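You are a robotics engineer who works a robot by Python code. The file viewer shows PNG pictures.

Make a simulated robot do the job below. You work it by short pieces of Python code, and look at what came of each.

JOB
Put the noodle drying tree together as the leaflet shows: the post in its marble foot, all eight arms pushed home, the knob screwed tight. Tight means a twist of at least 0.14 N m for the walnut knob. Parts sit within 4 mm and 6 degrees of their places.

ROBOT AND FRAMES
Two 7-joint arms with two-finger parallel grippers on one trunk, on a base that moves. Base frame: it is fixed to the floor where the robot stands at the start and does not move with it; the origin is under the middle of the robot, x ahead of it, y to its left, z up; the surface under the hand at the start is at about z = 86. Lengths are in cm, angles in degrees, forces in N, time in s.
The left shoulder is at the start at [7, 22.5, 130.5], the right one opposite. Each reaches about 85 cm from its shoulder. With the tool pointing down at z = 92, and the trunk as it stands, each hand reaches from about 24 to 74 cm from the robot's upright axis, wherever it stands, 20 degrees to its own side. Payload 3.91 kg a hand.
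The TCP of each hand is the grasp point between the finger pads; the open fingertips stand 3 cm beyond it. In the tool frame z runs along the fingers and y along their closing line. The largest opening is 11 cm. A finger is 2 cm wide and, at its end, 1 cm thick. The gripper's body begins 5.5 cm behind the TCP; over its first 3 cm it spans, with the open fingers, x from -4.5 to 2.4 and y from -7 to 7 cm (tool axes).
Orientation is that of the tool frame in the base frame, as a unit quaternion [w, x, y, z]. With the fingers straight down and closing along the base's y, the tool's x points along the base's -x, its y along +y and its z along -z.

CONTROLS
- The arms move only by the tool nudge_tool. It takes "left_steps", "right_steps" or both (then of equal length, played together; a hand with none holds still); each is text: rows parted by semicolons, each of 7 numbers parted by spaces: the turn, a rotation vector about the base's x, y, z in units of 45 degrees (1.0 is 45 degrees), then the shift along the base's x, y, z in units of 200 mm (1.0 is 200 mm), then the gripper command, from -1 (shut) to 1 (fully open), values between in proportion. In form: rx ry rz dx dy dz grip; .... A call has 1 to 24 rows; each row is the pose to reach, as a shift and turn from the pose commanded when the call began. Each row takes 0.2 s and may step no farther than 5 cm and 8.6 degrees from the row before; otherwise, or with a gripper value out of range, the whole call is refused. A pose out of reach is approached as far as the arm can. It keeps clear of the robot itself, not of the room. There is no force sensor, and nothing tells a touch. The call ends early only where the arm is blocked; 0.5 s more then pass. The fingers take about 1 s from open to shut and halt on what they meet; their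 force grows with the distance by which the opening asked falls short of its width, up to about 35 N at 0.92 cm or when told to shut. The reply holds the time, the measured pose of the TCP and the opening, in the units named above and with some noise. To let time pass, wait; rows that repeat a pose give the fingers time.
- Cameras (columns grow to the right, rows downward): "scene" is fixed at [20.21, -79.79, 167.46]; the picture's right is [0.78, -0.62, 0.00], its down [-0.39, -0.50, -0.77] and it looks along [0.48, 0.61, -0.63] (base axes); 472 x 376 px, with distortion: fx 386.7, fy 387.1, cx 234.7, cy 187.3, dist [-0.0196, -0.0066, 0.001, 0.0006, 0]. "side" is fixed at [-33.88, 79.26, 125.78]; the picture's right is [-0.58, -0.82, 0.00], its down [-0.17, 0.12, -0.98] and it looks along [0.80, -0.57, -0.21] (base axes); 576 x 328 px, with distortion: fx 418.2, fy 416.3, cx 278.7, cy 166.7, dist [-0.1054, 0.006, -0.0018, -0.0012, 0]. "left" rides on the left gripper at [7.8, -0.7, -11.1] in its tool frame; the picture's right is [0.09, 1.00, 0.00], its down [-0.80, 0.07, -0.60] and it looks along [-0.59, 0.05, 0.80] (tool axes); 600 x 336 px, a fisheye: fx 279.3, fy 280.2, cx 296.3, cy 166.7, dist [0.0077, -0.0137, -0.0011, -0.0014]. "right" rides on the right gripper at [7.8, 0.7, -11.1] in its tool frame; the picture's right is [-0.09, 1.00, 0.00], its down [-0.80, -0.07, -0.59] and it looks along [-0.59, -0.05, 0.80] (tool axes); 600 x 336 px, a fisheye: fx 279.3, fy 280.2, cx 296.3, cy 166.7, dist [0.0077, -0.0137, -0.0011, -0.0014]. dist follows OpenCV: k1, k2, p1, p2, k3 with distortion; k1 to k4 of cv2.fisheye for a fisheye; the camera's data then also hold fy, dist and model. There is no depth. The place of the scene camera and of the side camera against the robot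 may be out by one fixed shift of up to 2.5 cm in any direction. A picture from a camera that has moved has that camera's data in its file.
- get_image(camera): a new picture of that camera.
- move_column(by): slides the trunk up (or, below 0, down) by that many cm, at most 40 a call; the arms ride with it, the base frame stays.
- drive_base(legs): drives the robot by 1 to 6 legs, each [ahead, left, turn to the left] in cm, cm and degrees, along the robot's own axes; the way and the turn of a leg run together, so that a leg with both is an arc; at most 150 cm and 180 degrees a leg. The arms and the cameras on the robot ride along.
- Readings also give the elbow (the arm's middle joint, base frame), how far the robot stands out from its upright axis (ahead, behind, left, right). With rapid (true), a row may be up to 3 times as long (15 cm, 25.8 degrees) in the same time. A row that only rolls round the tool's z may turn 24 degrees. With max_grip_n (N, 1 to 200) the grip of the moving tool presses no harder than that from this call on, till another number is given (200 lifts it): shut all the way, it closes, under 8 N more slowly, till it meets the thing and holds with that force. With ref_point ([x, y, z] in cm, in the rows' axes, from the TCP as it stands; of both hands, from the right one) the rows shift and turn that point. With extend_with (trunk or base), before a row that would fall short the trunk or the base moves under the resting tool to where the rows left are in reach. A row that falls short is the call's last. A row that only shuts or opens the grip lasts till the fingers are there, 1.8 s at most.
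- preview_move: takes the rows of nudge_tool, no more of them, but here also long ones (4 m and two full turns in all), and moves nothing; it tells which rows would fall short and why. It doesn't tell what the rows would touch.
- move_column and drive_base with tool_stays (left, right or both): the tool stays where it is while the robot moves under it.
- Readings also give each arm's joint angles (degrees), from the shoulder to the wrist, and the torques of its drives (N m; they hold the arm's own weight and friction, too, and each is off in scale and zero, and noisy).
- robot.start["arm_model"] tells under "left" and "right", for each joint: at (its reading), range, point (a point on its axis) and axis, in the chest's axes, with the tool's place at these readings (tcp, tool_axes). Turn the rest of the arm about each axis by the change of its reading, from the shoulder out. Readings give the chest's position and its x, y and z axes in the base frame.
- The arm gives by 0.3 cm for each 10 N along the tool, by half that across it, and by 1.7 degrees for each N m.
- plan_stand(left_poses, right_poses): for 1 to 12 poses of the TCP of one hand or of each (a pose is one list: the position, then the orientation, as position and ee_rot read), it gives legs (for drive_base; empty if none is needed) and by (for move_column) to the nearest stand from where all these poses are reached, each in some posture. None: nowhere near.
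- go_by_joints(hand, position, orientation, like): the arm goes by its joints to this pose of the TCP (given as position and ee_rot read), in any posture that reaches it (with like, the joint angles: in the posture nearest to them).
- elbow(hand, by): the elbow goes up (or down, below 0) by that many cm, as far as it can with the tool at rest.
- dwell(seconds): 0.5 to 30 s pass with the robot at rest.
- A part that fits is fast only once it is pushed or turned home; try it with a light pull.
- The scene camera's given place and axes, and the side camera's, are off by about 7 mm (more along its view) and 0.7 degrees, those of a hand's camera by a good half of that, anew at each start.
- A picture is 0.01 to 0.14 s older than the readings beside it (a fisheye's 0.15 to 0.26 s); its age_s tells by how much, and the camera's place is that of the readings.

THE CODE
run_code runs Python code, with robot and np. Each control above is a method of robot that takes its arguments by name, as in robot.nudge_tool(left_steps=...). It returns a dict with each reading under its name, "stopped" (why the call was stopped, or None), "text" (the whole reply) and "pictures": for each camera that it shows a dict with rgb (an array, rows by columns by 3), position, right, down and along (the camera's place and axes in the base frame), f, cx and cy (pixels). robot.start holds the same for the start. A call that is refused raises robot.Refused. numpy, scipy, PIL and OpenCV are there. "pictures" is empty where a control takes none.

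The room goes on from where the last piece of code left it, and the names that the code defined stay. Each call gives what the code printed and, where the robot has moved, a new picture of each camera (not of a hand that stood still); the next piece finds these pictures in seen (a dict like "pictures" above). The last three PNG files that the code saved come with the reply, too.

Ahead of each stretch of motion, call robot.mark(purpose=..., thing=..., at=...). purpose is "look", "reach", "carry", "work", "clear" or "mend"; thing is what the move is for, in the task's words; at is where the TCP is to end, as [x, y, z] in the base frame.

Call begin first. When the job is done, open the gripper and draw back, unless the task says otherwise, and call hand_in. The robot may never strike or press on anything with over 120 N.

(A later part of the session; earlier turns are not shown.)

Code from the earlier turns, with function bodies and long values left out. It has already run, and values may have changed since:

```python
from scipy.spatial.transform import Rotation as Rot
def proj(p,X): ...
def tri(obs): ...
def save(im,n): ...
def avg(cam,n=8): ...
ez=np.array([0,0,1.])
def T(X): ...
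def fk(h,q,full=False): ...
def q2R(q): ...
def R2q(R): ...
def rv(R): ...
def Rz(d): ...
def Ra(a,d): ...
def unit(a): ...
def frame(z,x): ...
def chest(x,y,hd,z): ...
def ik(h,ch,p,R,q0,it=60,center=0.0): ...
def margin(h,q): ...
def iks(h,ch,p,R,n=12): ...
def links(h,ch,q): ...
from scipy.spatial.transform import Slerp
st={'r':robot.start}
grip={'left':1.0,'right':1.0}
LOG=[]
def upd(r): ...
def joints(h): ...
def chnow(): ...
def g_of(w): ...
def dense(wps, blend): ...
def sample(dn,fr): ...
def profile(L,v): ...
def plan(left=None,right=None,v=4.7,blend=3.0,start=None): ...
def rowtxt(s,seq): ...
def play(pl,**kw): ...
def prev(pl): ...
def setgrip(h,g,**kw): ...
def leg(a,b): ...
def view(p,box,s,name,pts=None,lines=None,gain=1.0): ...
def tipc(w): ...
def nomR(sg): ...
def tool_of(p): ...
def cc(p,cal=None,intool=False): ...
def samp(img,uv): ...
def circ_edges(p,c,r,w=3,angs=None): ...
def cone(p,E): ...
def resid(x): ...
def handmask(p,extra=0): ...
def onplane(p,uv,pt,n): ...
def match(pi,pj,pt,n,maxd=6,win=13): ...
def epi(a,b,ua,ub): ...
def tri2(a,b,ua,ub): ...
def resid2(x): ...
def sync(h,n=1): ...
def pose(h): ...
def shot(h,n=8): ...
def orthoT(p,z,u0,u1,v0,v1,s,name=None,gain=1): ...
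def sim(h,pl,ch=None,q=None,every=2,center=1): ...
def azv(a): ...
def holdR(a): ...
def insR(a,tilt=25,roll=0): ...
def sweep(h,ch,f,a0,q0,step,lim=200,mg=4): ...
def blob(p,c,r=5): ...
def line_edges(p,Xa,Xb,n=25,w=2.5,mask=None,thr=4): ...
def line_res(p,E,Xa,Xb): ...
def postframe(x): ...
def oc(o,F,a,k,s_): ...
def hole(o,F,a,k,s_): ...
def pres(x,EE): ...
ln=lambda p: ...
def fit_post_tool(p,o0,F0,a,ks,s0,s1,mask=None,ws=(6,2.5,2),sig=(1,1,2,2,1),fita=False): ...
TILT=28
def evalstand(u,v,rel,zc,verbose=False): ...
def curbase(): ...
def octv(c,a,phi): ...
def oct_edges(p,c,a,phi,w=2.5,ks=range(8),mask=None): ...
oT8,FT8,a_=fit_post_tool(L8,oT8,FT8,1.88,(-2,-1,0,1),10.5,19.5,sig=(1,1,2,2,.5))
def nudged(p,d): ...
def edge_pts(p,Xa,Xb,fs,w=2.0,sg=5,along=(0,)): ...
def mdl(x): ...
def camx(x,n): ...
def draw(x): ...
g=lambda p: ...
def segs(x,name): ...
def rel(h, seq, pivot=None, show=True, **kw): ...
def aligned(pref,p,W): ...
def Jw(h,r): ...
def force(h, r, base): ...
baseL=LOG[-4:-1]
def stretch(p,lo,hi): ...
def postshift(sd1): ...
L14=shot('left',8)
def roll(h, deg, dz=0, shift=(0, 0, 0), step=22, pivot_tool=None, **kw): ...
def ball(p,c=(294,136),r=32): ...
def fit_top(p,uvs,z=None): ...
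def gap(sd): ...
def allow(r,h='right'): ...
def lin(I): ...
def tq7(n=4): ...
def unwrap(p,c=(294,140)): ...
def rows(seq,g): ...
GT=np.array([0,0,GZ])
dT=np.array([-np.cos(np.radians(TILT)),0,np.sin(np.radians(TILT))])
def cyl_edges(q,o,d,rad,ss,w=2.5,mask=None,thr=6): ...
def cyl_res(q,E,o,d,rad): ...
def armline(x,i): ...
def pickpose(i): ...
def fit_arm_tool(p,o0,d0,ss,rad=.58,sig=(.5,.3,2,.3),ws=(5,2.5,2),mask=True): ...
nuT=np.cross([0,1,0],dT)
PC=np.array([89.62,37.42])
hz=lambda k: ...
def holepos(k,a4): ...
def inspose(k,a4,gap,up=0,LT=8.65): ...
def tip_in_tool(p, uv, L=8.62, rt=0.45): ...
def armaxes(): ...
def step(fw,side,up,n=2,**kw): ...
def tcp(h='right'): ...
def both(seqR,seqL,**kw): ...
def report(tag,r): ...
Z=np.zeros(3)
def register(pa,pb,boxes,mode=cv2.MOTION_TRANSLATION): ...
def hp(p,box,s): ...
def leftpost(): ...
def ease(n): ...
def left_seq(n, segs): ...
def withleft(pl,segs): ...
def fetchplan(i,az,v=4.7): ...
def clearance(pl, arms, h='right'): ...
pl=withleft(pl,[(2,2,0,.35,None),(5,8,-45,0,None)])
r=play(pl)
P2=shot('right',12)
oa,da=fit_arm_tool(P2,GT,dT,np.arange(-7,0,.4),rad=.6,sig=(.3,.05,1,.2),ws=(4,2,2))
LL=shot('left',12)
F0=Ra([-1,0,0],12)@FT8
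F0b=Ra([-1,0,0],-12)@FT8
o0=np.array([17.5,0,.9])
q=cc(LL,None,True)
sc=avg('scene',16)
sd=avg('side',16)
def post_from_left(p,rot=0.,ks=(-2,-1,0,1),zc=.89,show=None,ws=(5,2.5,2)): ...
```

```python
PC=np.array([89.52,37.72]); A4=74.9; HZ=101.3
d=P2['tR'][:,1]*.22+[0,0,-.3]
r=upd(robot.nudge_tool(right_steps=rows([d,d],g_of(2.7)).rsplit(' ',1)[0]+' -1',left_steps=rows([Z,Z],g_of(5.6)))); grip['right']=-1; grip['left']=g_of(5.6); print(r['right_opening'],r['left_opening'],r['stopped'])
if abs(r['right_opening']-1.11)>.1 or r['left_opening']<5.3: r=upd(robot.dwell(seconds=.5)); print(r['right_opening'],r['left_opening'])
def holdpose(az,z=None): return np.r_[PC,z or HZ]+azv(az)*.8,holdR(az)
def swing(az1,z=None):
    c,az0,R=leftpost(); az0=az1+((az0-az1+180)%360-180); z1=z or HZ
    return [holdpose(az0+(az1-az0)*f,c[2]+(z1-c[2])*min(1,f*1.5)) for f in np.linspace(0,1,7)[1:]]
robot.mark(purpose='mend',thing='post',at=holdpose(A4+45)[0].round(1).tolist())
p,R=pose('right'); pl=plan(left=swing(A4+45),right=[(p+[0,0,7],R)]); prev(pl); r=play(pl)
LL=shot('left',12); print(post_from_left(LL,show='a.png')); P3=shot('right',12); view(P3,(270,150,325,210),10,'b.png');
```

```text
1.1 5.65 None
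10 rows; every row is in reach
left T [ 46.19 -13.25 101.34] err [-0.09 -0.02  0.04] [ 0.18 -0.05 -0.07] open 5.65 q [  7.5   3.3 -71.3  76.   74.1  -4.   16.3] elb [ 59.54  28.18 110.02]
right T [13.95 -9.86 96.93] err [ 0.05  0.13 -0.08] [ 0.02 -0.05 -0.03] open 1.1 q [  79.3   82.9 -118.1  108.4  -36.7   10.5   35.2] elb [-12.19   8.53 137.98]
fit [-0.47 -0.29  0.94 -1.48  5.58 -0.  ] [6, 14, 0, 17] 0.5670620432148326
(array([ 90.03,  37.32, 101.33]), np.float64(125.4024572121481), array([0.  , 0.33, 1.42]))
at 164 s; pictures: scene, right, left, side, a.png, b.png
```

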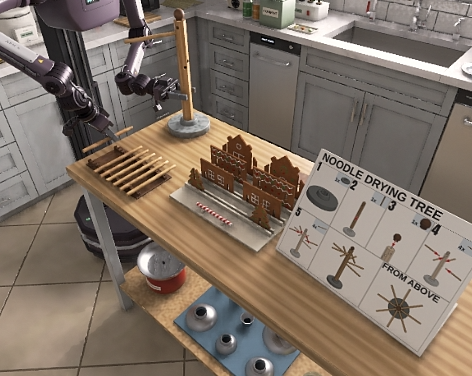

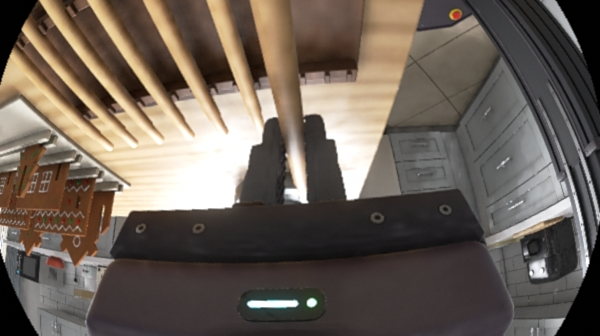

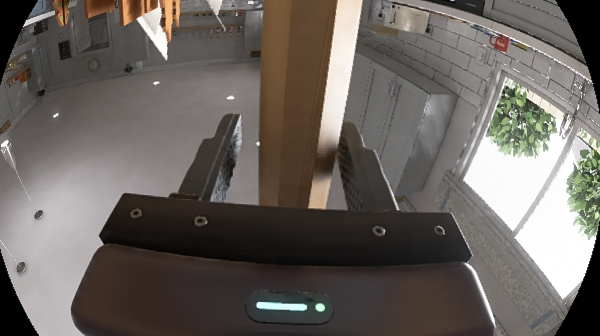

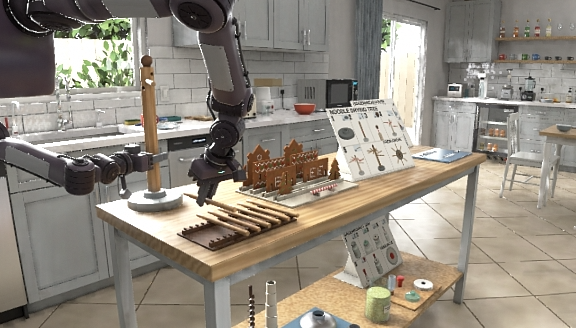

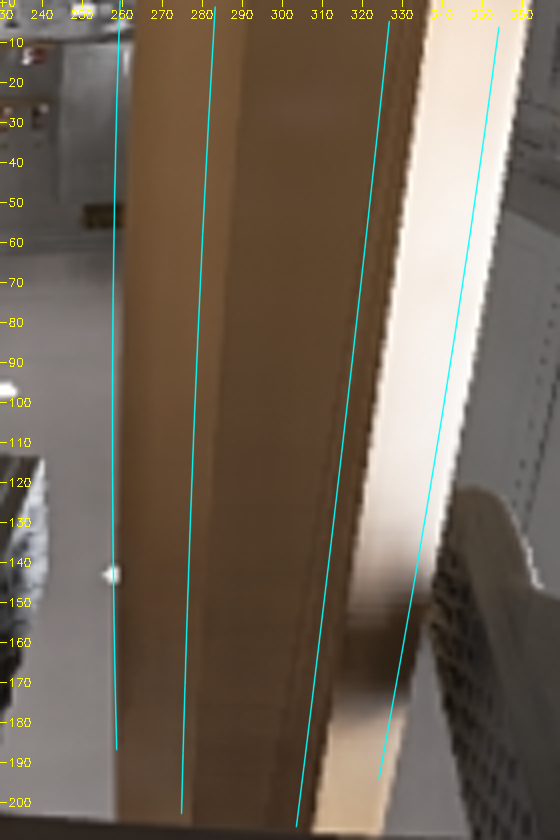

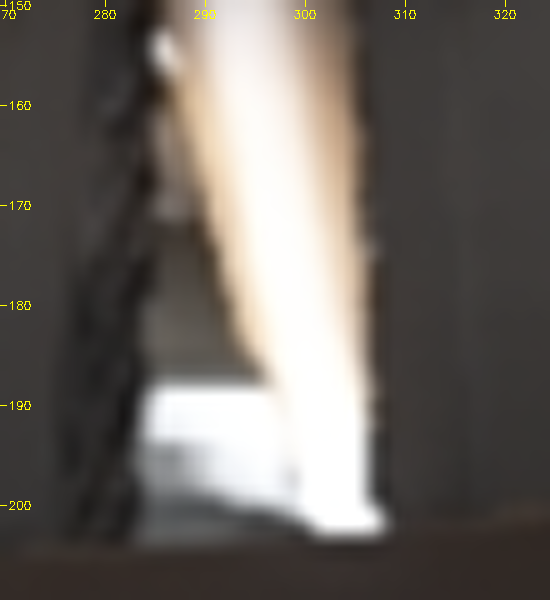

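```python
print(PC,A4,HZ,TILT,GT,grip)
print(pose('left'),pose('right'))
print(st['r'].keys())
```

```text
[89.52 37.72] 74.9 101.3 28 [0.  0.  2.1] {'left': 0.018181818181818077, 'right': -1.0}
(array([ 89.03,  38.39, 101.34]), array([[ 0.  ,  0.87,  0.5 ],
       [ 0.  ,  0.5 , -0.87],
       [-1.  ,  0.  , -0.  ]])) (array([56.72, 35.84, 96.93]), array([[-0.86, -0.2 ,  0.47],
       [-0.17,  0.98,  0.09],
       [-0.48,  0.  , -0.88]]))
dict_keys(['stopped', 'text', 't', 'left_position', 'left_ee_rot', 'left_opening', 'left_joint angles', 'left_joint torques', 'left_elbow', 'right_position', 'right_ee_rot', 'right_opening', 'right_joint angles', 'right_joint torques', 'right_elbow', "left joints allow a turn about the tool's z of", "right joints allow a turn about the tool's z of", 'trunk travel left (down, up)', 'robot x, y, heading', 'stands out', 'chest position', 'chest axes', 'pictures'])
at 164 s; pictures: none, as the robot has not moved
```

```python
Ls=shot('left'); Rs=shot('right'); Sc=avg('scene'); Sd=avg('side')
view(Ls,(0,0,600,336),2,'l.png'); view(Sc,(0,0,472,376),2,'sc.png'); view(Sd,(0,0,576,328),2,'sd.png')
```

```text
at 164 s; pictures: l.png, sc.png, sd.png
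```

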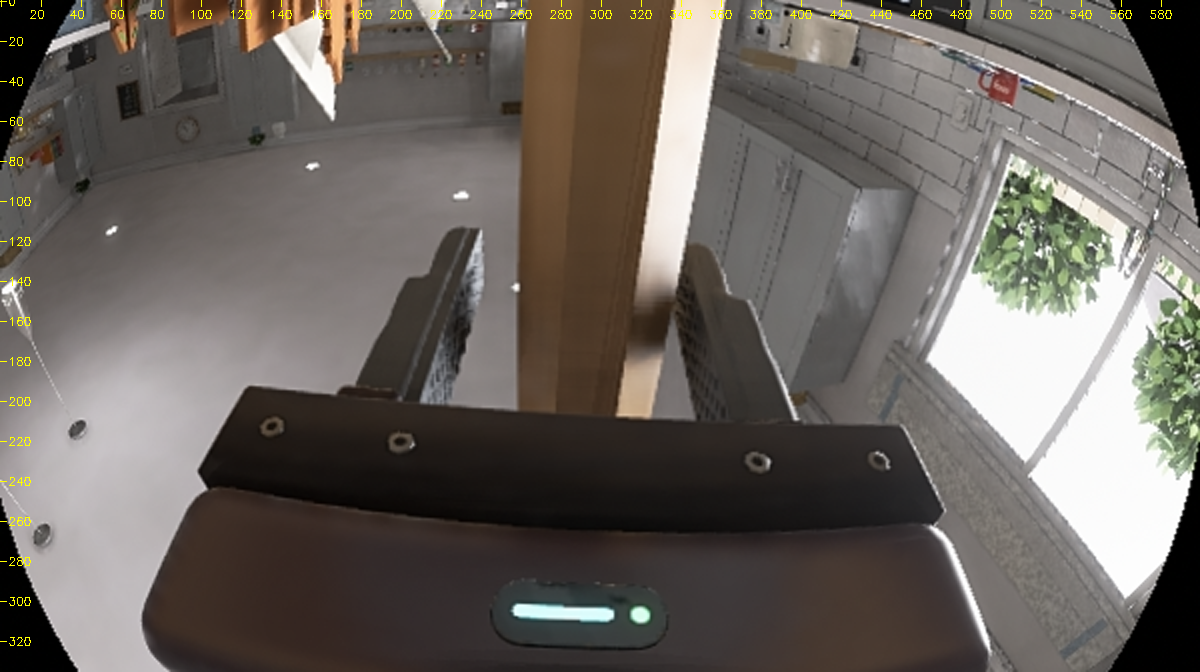

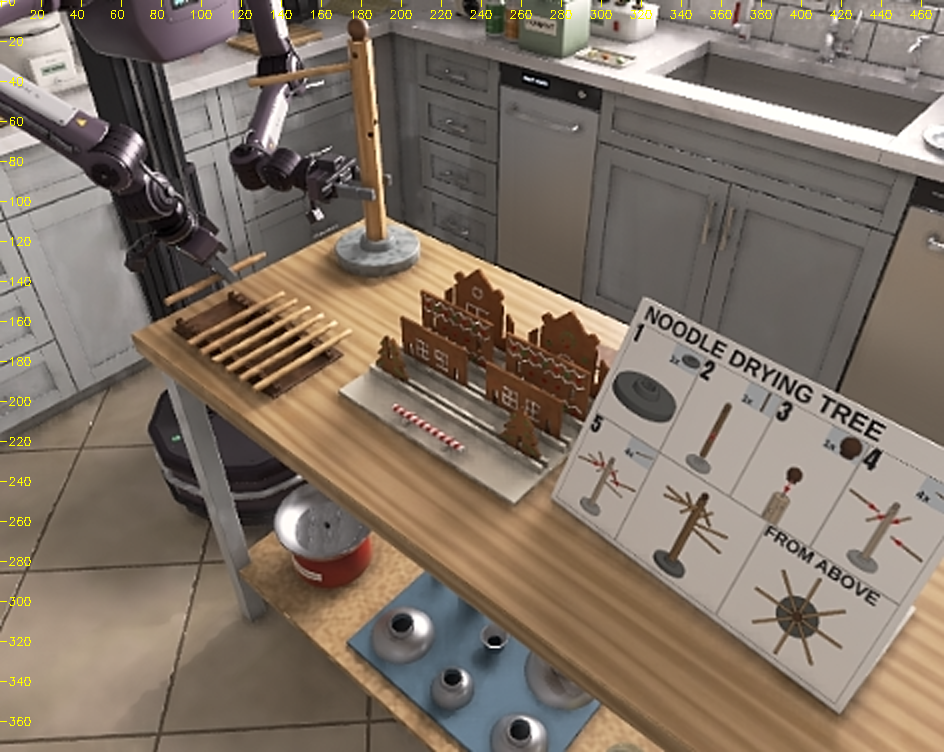

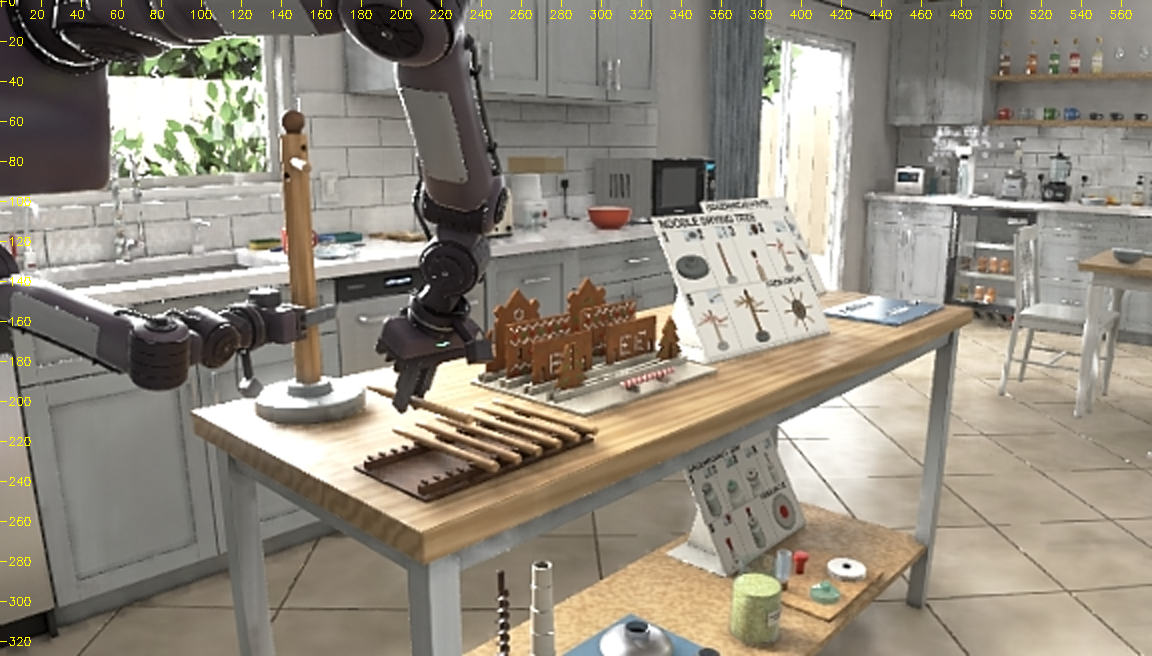

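```python
def pfl(p,y0=0.,rot=0.,ks=(-2,-1,0,1),zc=.89,show=None,ws=(5,2.5,2)):
    F0=Ra([-1,0,0],rot)@frame([-1,0,0],[0,0,-1]); 
    o_,F_,a_=fit_post_tool(p,np.array([17.5,y0,zc]),F0,1.88,ks,10.5,19.,sig=(.5,.5,1,1,4),ws=ws)
    c=p['tp']+p['tR']@(o_+F_[:,2]*17.5); Fw=p['tR']@F_
    if show: view(p,(230,0,380,210),4,show,lines=[proj(cc(p,None,True),[oc(o_,F_,1.88,k,t) for t in np.linspace(10,20,10)]) for k in ks])
    return c,np.degrees(np.arctan2(Fw[1,0],Fw[0,0])),o_+F_[:,2]*17.5
for y0 in (.4,.6,.8):
    print(pfl(Ls,y0,show='pf.png' if y0==.6 else None))
print(Ls['tp'],leftpost()[:2])
```

```text
fit [0.04 0.03 0.1  0.29 1.58 0.  ] [25, 25, 22, 25] 0.10519593312597558
(array([ 89.77,  37.85, 101.34]), np.float64(121.41539880768966), array([0.  , 0.38, 0.84]))
fit [0.04 0.23 0.1  0.3  1.58 0.  ] [25, 25, 23, 25] 0.1189202250769741
(array([ 89.77,  37.85, 101.34]), np.float64(121.41557760440806), array([0.  , 0.38, 0.84]))
fit [ 0.85  0.3   1.21 -0.23 -1.44  0.  ] [8, 6, 0, 15] 0.41580797768302147
(array([ 89.54,  38.63, 101.34]), np.float64(118.39387804240019), array([0.  , 0.56, 0.05]))
[ 89.03  38.39 101.34] (array([ 89.47,  37.57, 101.44]), np.float64(119.8323557479054))
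at 164 s; pictures: pf.png
```

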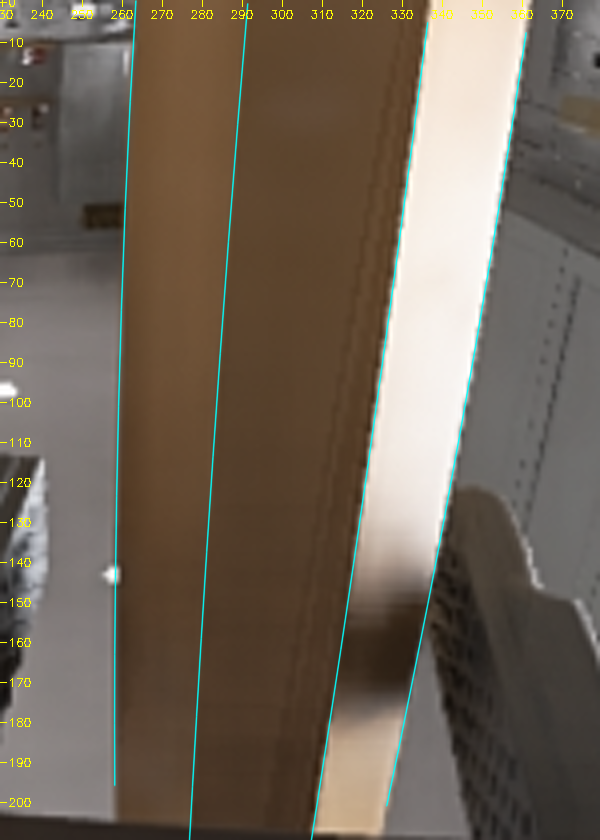

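```python
PC=np.array([89.82,37.87]); A4=75.5
def turnrows(deg,lift=.7,vmax=8.0,pre=2.5,over=1.0):
    # (angle, dz) rows: take up the play, turn while easing the weight off the foot, then set down
    sg=np.sign(deg); tot=abs(deg)+over-pre; n=1
    while True:
        w=np.ones(n); 
        if n>=3: w[0]=.6; w[-1]=.5
        if tot*w.max()/w.sum()<=vmax: break
        n+=1
    f=np.cumsum(w)/w.sum(); zf=np.minimum(1,.25+.75*np.arange(n)/max(1,n-1))
    return [(sg*pre,0.)]+[(sg*(pre+tot*a),lift*b) for a,b in zip(f,zf)]+[(deg,lift*.5),(deg,0.)]
def leftrows(rr,g=-1.):
    p,R=pose('left'); c=p+R[:,2]*.87
    return (p,R),[(c+Rz(a)@(p-c)+[0,0,z],Rz(a)@R,g) for a,z in rr]
def merge(pl,L,off=0):
    s0,seq=pl; sl0,sl=L; sl=[(sl0[0],sl0[1],grip['left'])]*off+sl; sr=seq['right']; n=max(len(sr),len(sl))
    return {'right':s0['right'],'left':sl0},{'right':sr+[sr[-1]]*(n-len(sr)),'left':sl+[sl[-1]]*(n-len(sl))}
print(np.round(turnrows(-25,.6),2))
a4n=A4-25
pi_,Ri_=inspose(0,a4n,1.2,.5); pi_=pi_+Ri_[:,1]*.35
pf_,_=inspose(0,a4n,5,.8)
p,R=pose('right')
plR=plan(right=[(p+[4,-1,9],Slerp([0,1],Rot.from_matrix([R,Ri_]))([.25]).as_matrix()[0]),(pf_,Ri_),(pi_,Ri_)],blend=2.5)
prev(plR); sim('right',plR)
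print(clearance(plR,[(a4n+90,hz(6)),(A4+90,hz(6))]))
for p_,R_,g_ in plR[1]['right']: print(T(p_+R_@GT+R_@dT*8.65).round(1),T(p_+R_@GT-R_@dT*11.6).round(1))
print(T(np.r_[PC,100]))
```

```text
[[ -2.5    0.  ]
 [ -7.05   0.15]
 [-14.63   0.3 ]
 [-22.21   0.45]
 [-26.     0.6 ]
 [-25.     0.3 ]
 [-25.     0.  ]]
9 rows; every row is in reach
0 e0.00 [  80   82 -114  109  -42   11   35] elb [-13.   8. 138.] wr [  6. -11. 116.] tcp [ 15. -10.  99.]
2 e0.00 [  86   77 -104  110  -58   16   36] elb [-11.   5. 139.] wr [ 10. -15. 123.] tcp [ 19. -13. 107.]
4 e0.00 [  90   58 -101   96  -66   24   30] elb [ -5.  -2. 139.] wr [ 18. -22. 127.] tcp [ 26. -18. 110.]
6 e0.00 [  96   37 -106   74  -72   35   18] elb [  5.  -7. 142.] wr [ 25. -28. 130.] tcp [ 32. -23. 113.]
8 e0.00 [  97   31 -106   73  -70   36   21] elb [  8.  -8. 143.] wr [ 30. -28. 131.] tcp [ 37. -22. 114.]
[19.3 16.2 13.3 10.9  9.2  9.   9.8  8.6  7. ]
[24.5 -9.8 97.4] [  4.3 -10.9  97.3]
[ 26.2  -9.8 101.5] [  6.1 -12.5 101.4]
[ 28.5 -10.5 104.8] [  8.8 -15.1 104.7]
[ 31.6 -12.2 106.5] [ 12.4 -18.7 106.4]
[ 34.5 -13.8 108.2] [ 16.1 -22.4 108.1]
[ 37.3 -15.6 109.9] [ 20.  -25.9 109.8]
[ 40.1 -17.3 111.5] [ 23.9 -29.5 111.5]
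[ 43.  -16.9 112.3] [ 27.5 -29.9 112.3]
[ 44.3 -15.6 112.1] [ 28.8 -28.6 112.1]
[ 46.87 -13.9  100.  ]
at 164 s; pictures: scene, side
```

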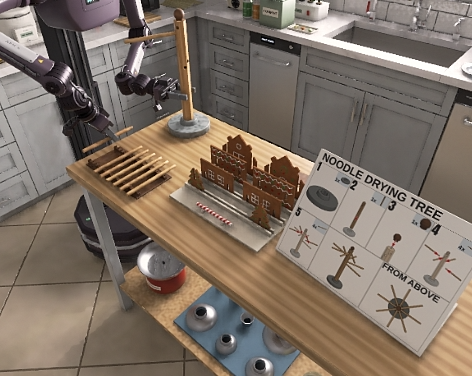

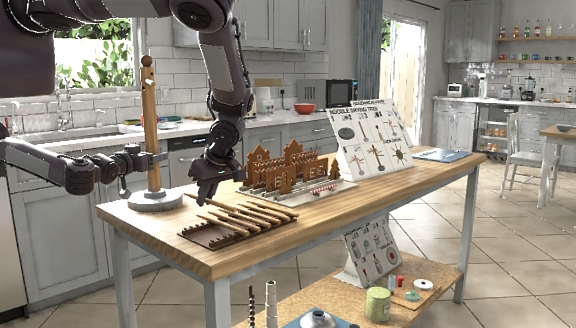

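```python
p,R=pose('left'); pt=p+R[:,1]*.43
robot.mark(purpose='reach',thing='post',at=[float(x) for x in pt])
d=R[:,1]*.43
r=rel('left',[(d,[0,0,.7],g_of(4.8)),(d,[0,0,.7],-1.)])
Ls=shot('left'); print(pfl(Ls,0,show='pf.png')); print(leftpost()[:2])
```

```text
left moved [0.44 0.01 0.03] [0.01 0.29 0.61] asked [0.37 0.21 0.  ] pos [89.3, 38.43, 101.51] open 3.79 tq [7.0, -6.33, 2.62, 7.61, 0.86, 0.93, -0.08] None
fit [ 0.16  0.04  0.11  1.05 -0.21  0.  ] [22, 25, 21, 23] 0.1361624529452973
(array([ 89.78,  37.8 , 101.36]), np.float64(120.23539512979659), array([ 0.  , -0.04,  0.68]))
(array([ 89.84,  37.65, 101.43]), np.float64(120.44230722002169))
at 165 s; pictures: scene, left, side, pf.png
```

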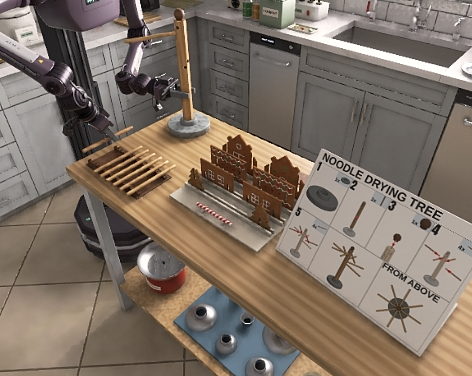

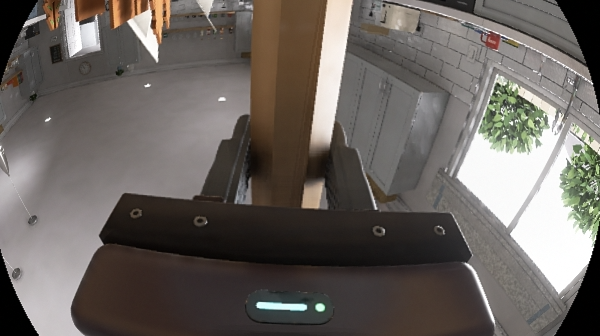

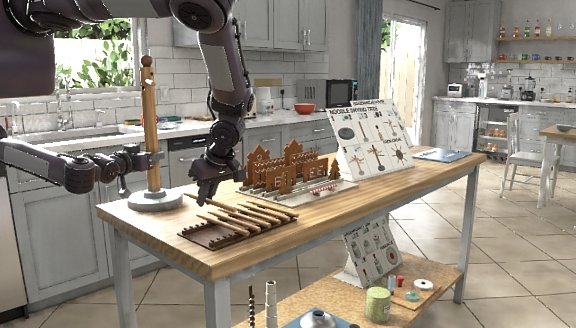

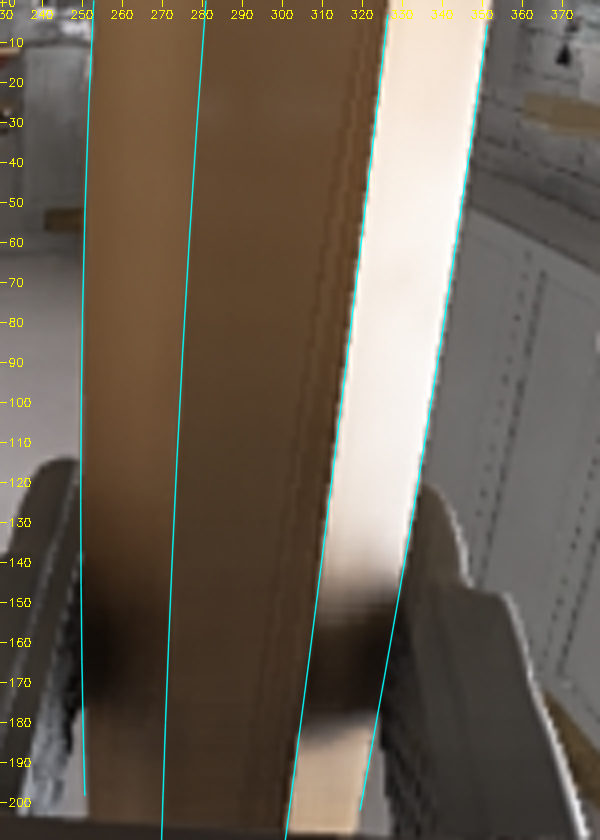

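```python
def leftrows(rr,g=-1.,zc=.75):
    p,R=pose('left'); c=p+R[:,2]*zc
    return (p,R),[(c+Rz(a)@(p-c)+[0,0,z],Rz(a)@R,g) for a,z in rr]
PC=np.array([89.8,37.8]); A4=75.3; a4n=A4-25
pi_,Ri_=inspose(0,a4n,1.2,.5); pi_=pi_+Ri_[:,1]*.35
pf_,_=inspose(0,a4n,5,.8); p,R=pose('right')
plR=plan(right=[(p+[4,-1,9],Slerp([0,1],Rot.from_matrix([R,Ri_]))([.25]).as_matrix()[0]),(pf_,Ri_),(pi_,Ri_)],blend=2.5)
pl=merge(plR,leftrows(turnrows(-25,.6)))
Sc0,Sd0=avg('scene'),avg('side'); baseL=LOG[-1:]
robot.mark(purpose='carry',thing='arm 2 to the lowest hole (left hand turns the tree)',at=[float(x) for x in pi_])
r=play(pl)
Ls=shot('left'); print(pfl(Ls,0,zc=.75,show='pf.png')); print(leftpost()[:2], r['left_joint torques'])
P=shot('right'); view(P,(250,130,350,230),8,'r.png')
```

```text
right T [ 36.96 -21.34 114.08] err [0.03 0.53 0.08] [-0.41 -0.15 -0.15] open 1.1 q [  97.8   34.  -106.4   78.1  -68.3   34.4   23.3] elb [  6.67  -7.68 143.08]
left T [ 46.79 -13.27 101.33] err [-0.16 -0.02 -0.03] [-0.3  -0.14  0.04] open 3.79 q [ 10.2  24.  -72.9  90.6  50.8  -0.9  25.4] elb [ 69.85  29.68 112.27]
fit [0.04 0.03 0.07 0.9  1.9  0.  ] [24, 25, 22, 25] 0.16597839170664466
(array([ 89.66,  37.81, 101.33]), np.float64(97.386907640701), array([ 0.  , -0.02,  0.67]))
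(array([ 89.78,  37.57, 101.45]), np.float64(95.4813020697455)) [5.54, -3.34, 2.67, 6.8, 0.46, 0.28, -0.09]
at 168 s; pictures: scene, right, left, side, pf.png, r.png
```

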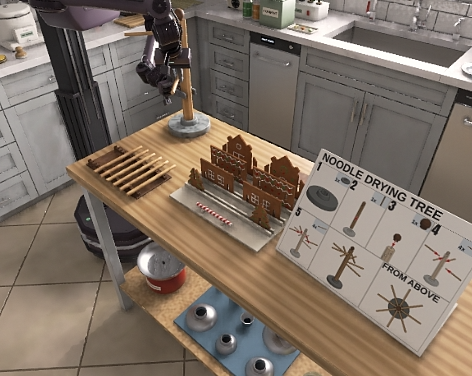

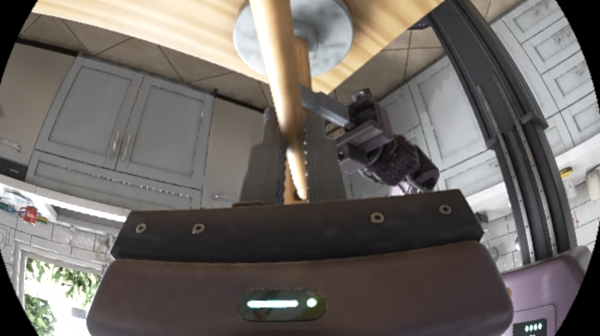

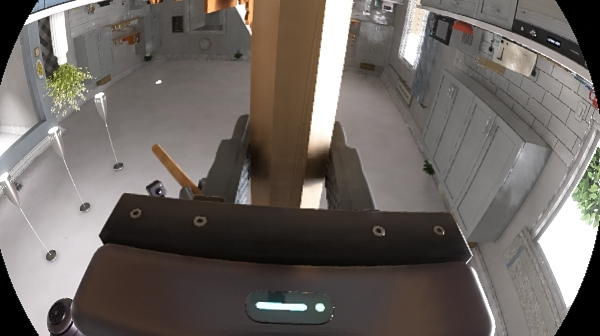

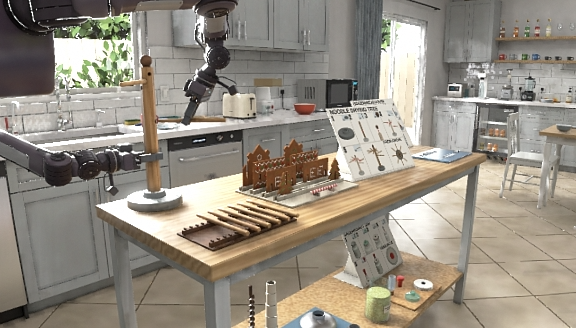

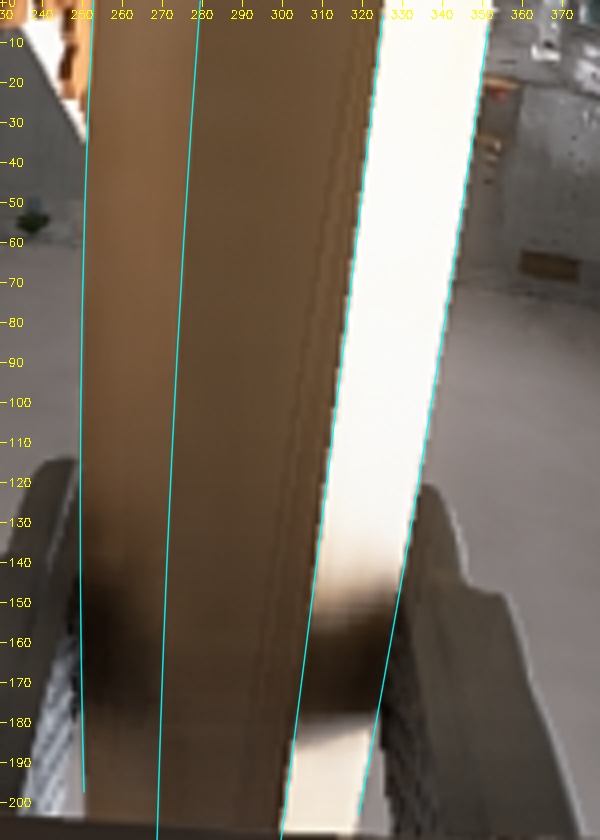

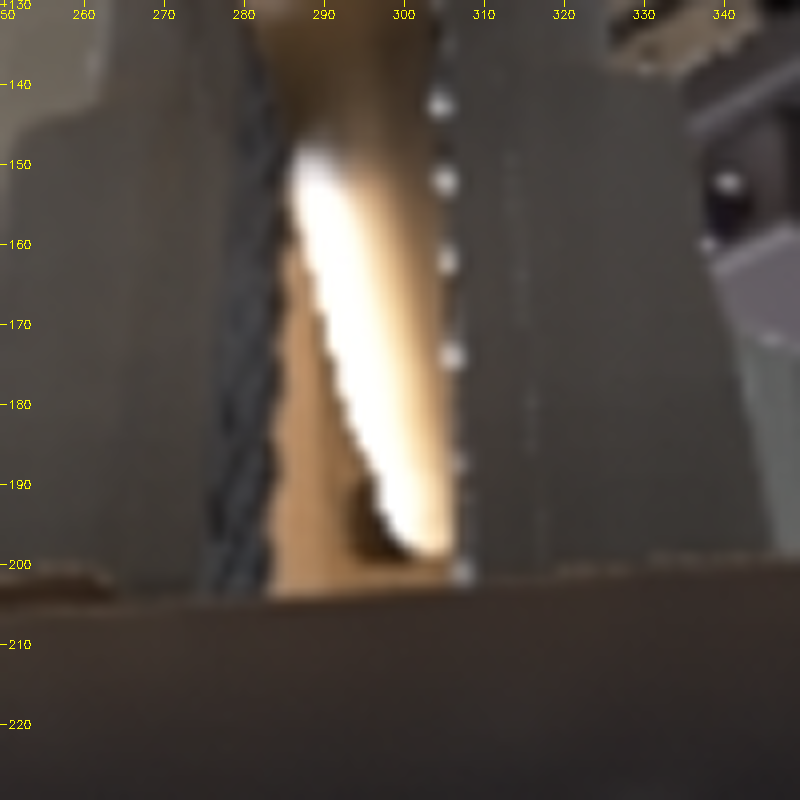

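```python
view(P,(280,175,320,210),20,'r.png',gain=1.0)
Sd=avg('side'); view(Sd,(130,90,240,140),10,'sd.png'); Sc=avg('scene'); view(Sc,(130,40,210,110),10,'sc.png')
p,R=P['tp'],P['tR']; print(p,tcp('right'))
q=cc(P); H_,a_=holepos(0,A4-25); print(proj(q,[H_]), a_)
print(proj(cc(P,None,True),[GT+dT*L for L in (8.2,8.62,9.0)]), proj(cc(P,None,True),[GT+dT*L+nuT*.45 for L in (8.2,8.62,9.0)]),dT,nuT)
tip=p+R@(GT+dT*8.62); print('gap',(tip-H_)@azv(a_),'side',(tip-H_)@R[:,1],'up',tip[2]-H_[2])
```

```text
[ 81.43  28.75 114.08] [ 81.43  28.71 113.97]
[[297.06 190.75]] -129.7
[[303.65 191.11]
 [303.97 192.88]
 [304.24 194.43]] [[303.35 185.98]
 [303.67 187.82]
 [303.95 189.44]] [-0.88  0.    0.47] [ 0.47 -0.    0.88]
gap 0.8123879816457235 side 0.618121558326431 up 0.5417022620204648
at 168 s; pictures: r.png, sd.png, sc.png
```

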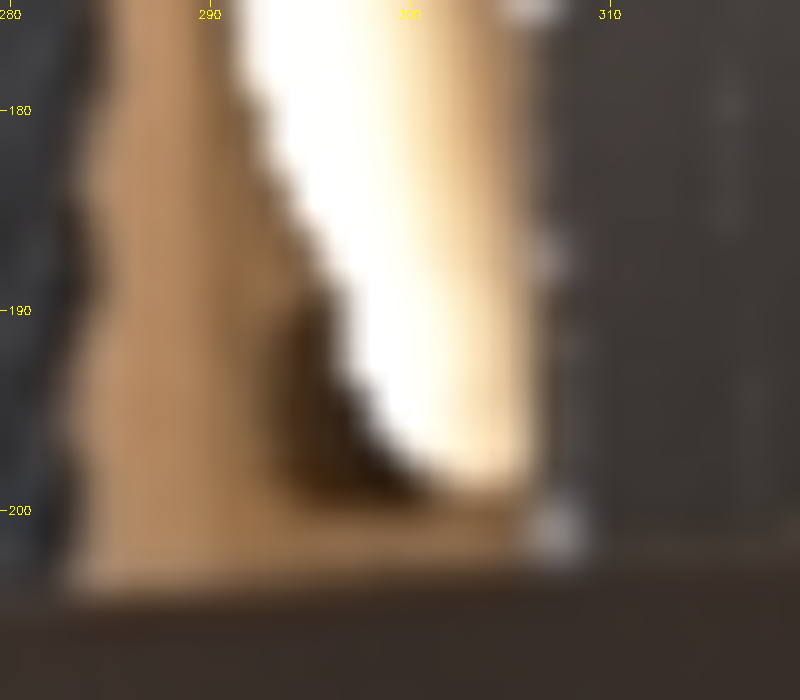

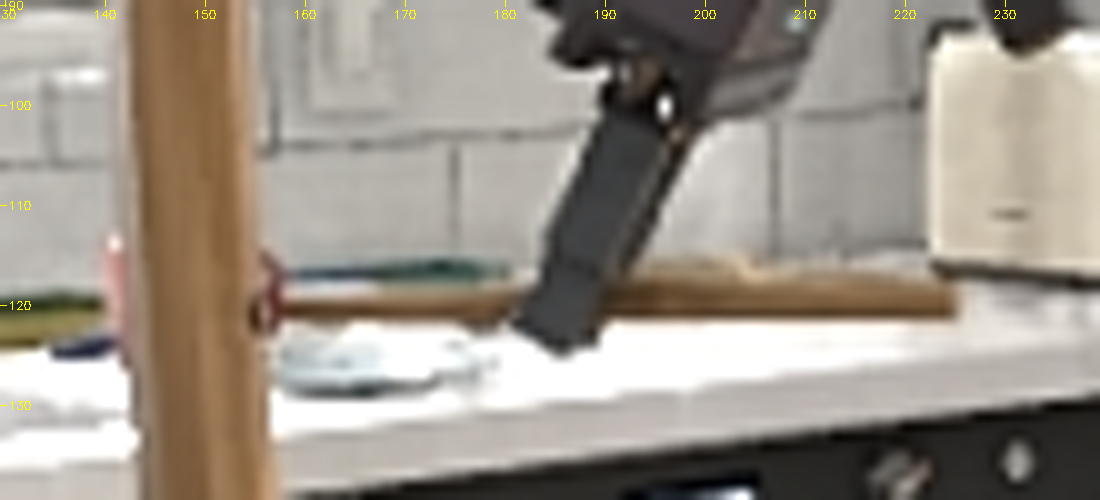

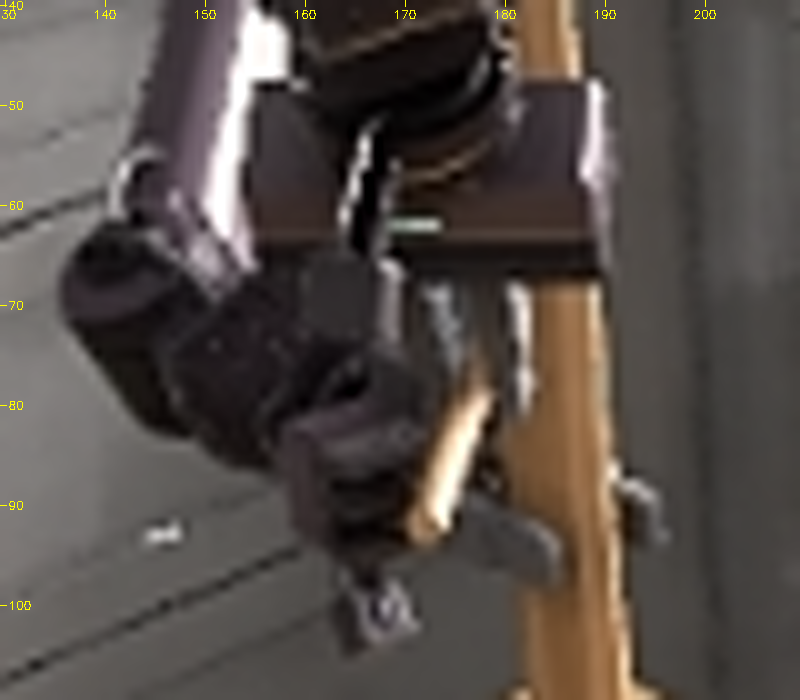

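```python
A4=50.6
p,R=pose('right'); d,y=armaxes()
robot.mark(purpose='carry',thing='arm 2 into its hole',at=[float(x) for x in p+d*3.8-y*.37-ez*.26])
r=step(.45,-.37,-.26,n=1); baseA=LOG[-2:]
P=shot('right'); view(P,(280,175,320,210),20,'r.png',gain=1.0); Sd=avg('side'); view(Sd,(130,90,240,140),10,'sd.png')
```

```text
right moved [ 0.52 -0.15 -0.33] [-0.1  -0.06 -0.18] asked [ 0.57  0.11 -0.26] pos [81.9, 28.74, 113.71] open 1.1 tq [20.03, 1.15, 7.83, -0.69, 0.38, 0.35, -0.11] None
at 169 s; pictures: scene, right, side, r.png, sd.png
```

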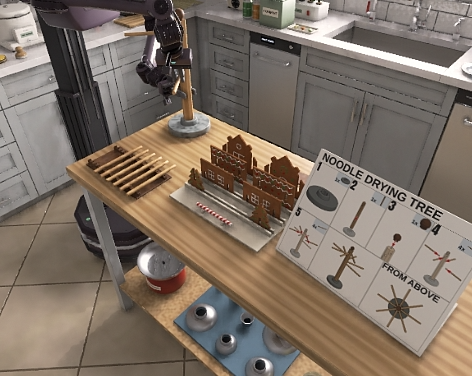

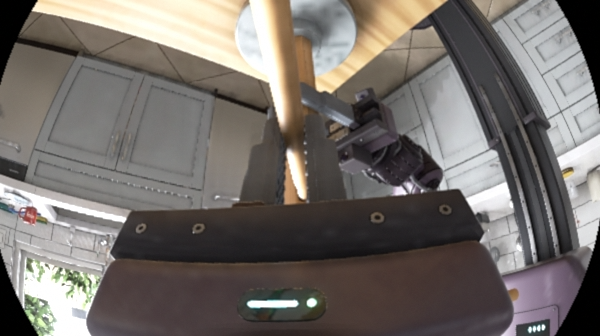

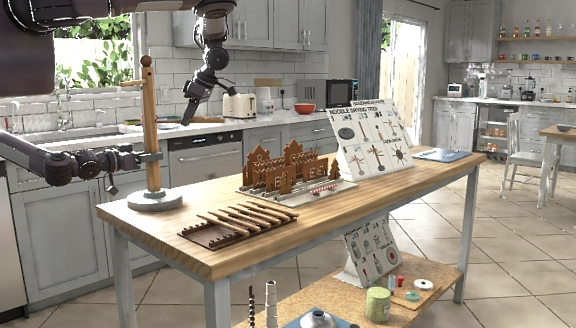

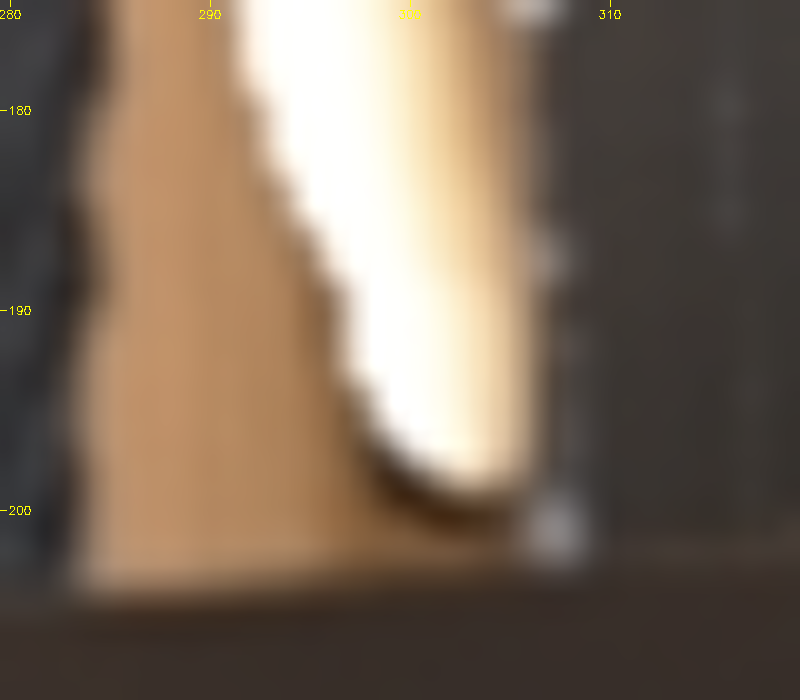

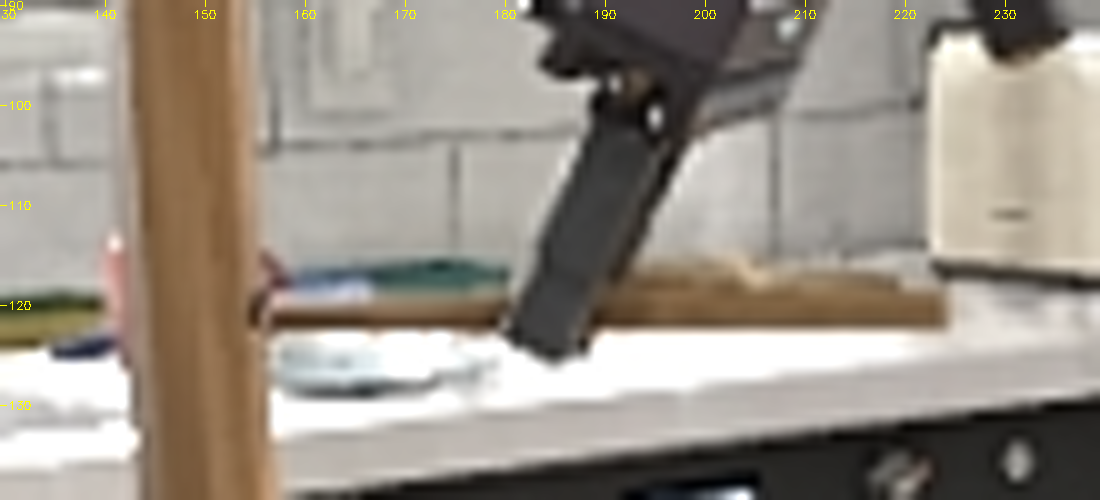

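```python
p0=tcp('right'); d,y=armaxes()
r=step(1.4,0,0,n=2); F=force('right',r,baseA); print('F fw,side,up',F[:3]@d,F[:3]@y,F[2],F[3:])
P=shot('right'); view(P,(280,175,320,210),20,'r.png',gain=1.0); Sd=avg('side'); view(Sd,(130,90,240,140),10,'sd.png')
```

```text
right moved [ 1.06  0.87 -0.17] [0.05 0.04 0.02] asked [0.9  1.07 0.  ] pos [82.86, 29.66, 113.59] open 1.1 tq [18.9, 0.48, 7.91, -1.82, 0.5, 0.46, -0.08] None
F fw,side,up -0.11780474325558064 -2.0091061856427164 -1.1761417000666556 [0.36 0.07 0.08]
at 170 s; pictures: scene, right, left, side, r.png, sd.png
```

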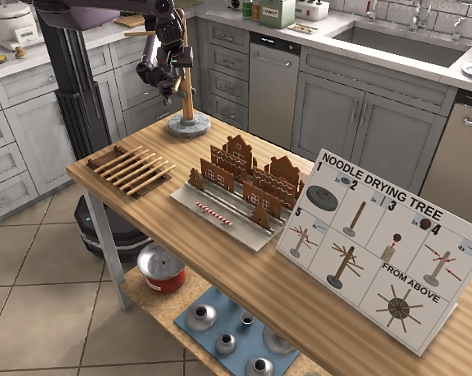

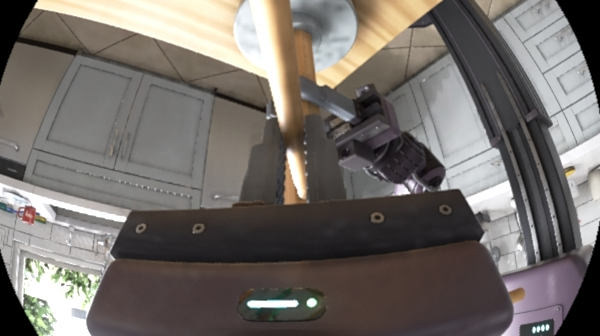

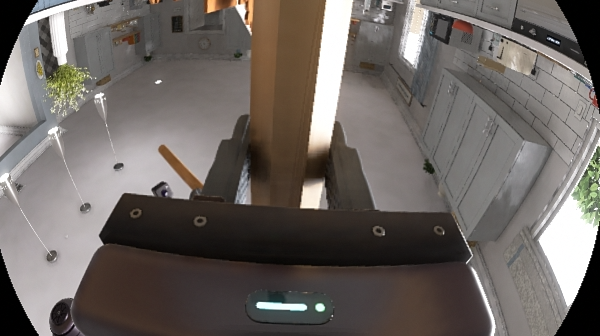

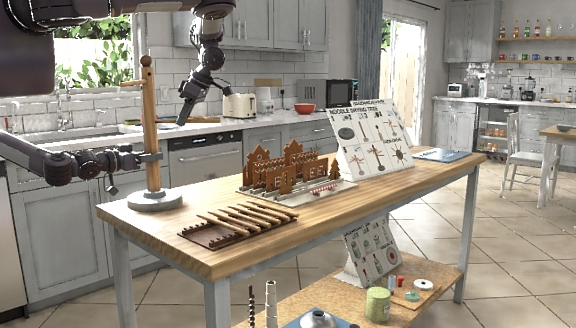

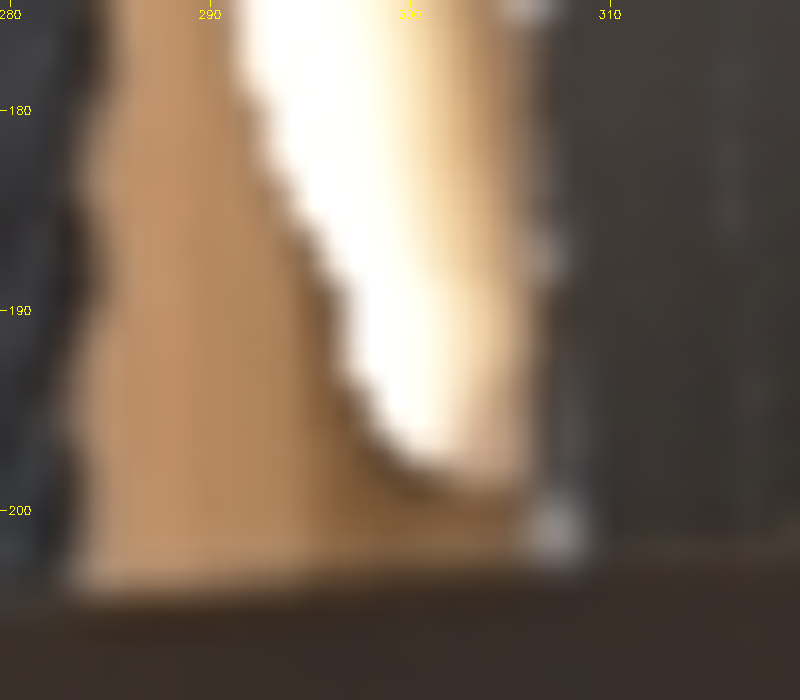

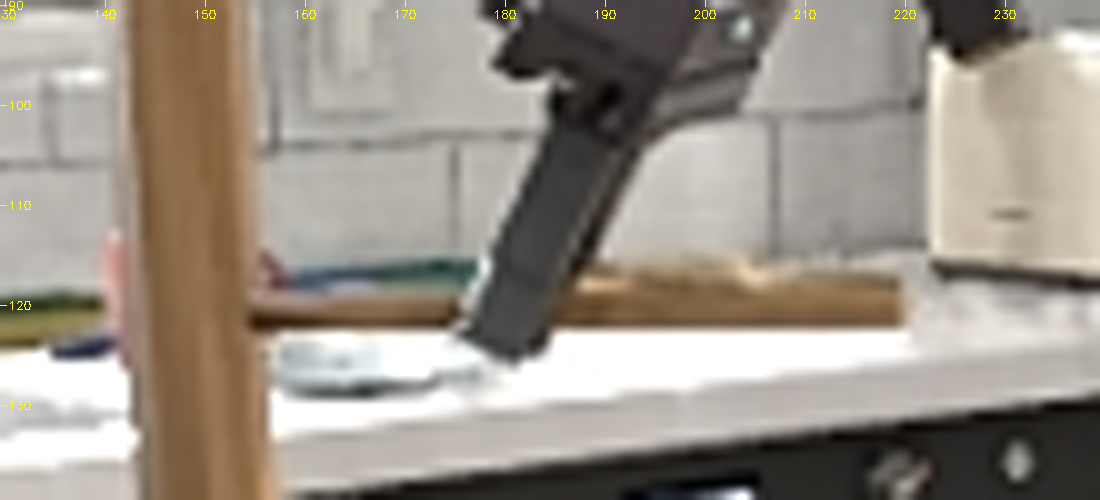

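```python
d,y=armaxes(); p,R=pose('right'); robot.mark(purpose='work',thing='push arm 2 home',at=[float(x) for x in p+d*2.5])
baseB=LOG[-2:]
r=step(2.5,0.05,0.03,n=3); F=force('right',r,baseB); print('F fw,side,up',F[:3]@d,F[:3]@y,F[2],F[3:]); print('left F',force('left',r,baseB)[:3])
P=shot('right'); view(P,(280,170,320,205),20,'r.png',gain=1.0); Sd=avg('side'); view(Sd,(130,90,240,140),10,'sd.png'); print((tcp('right')-p0)@d)
```

```text
right moved [1.42 1.96 0.1 ] [-0.13  0.13  0.15] asked [1.57 1.95 0.03] pos [84.4, 31.4, 113.79] open 1.1 tq [19.83, 0.32, 8.36, -0.96, 0.7, 0.51, 0.01] None
F fw,side,up 1.456723195125247 -0.5491599232147646 0.563013349127426 [-0.06  0.05 -0.12]
left F [-0.31  0.54  0.26]
3.703574308016599
at 171 s; pictures: scene, right, left, side, r.png, sd.png
```

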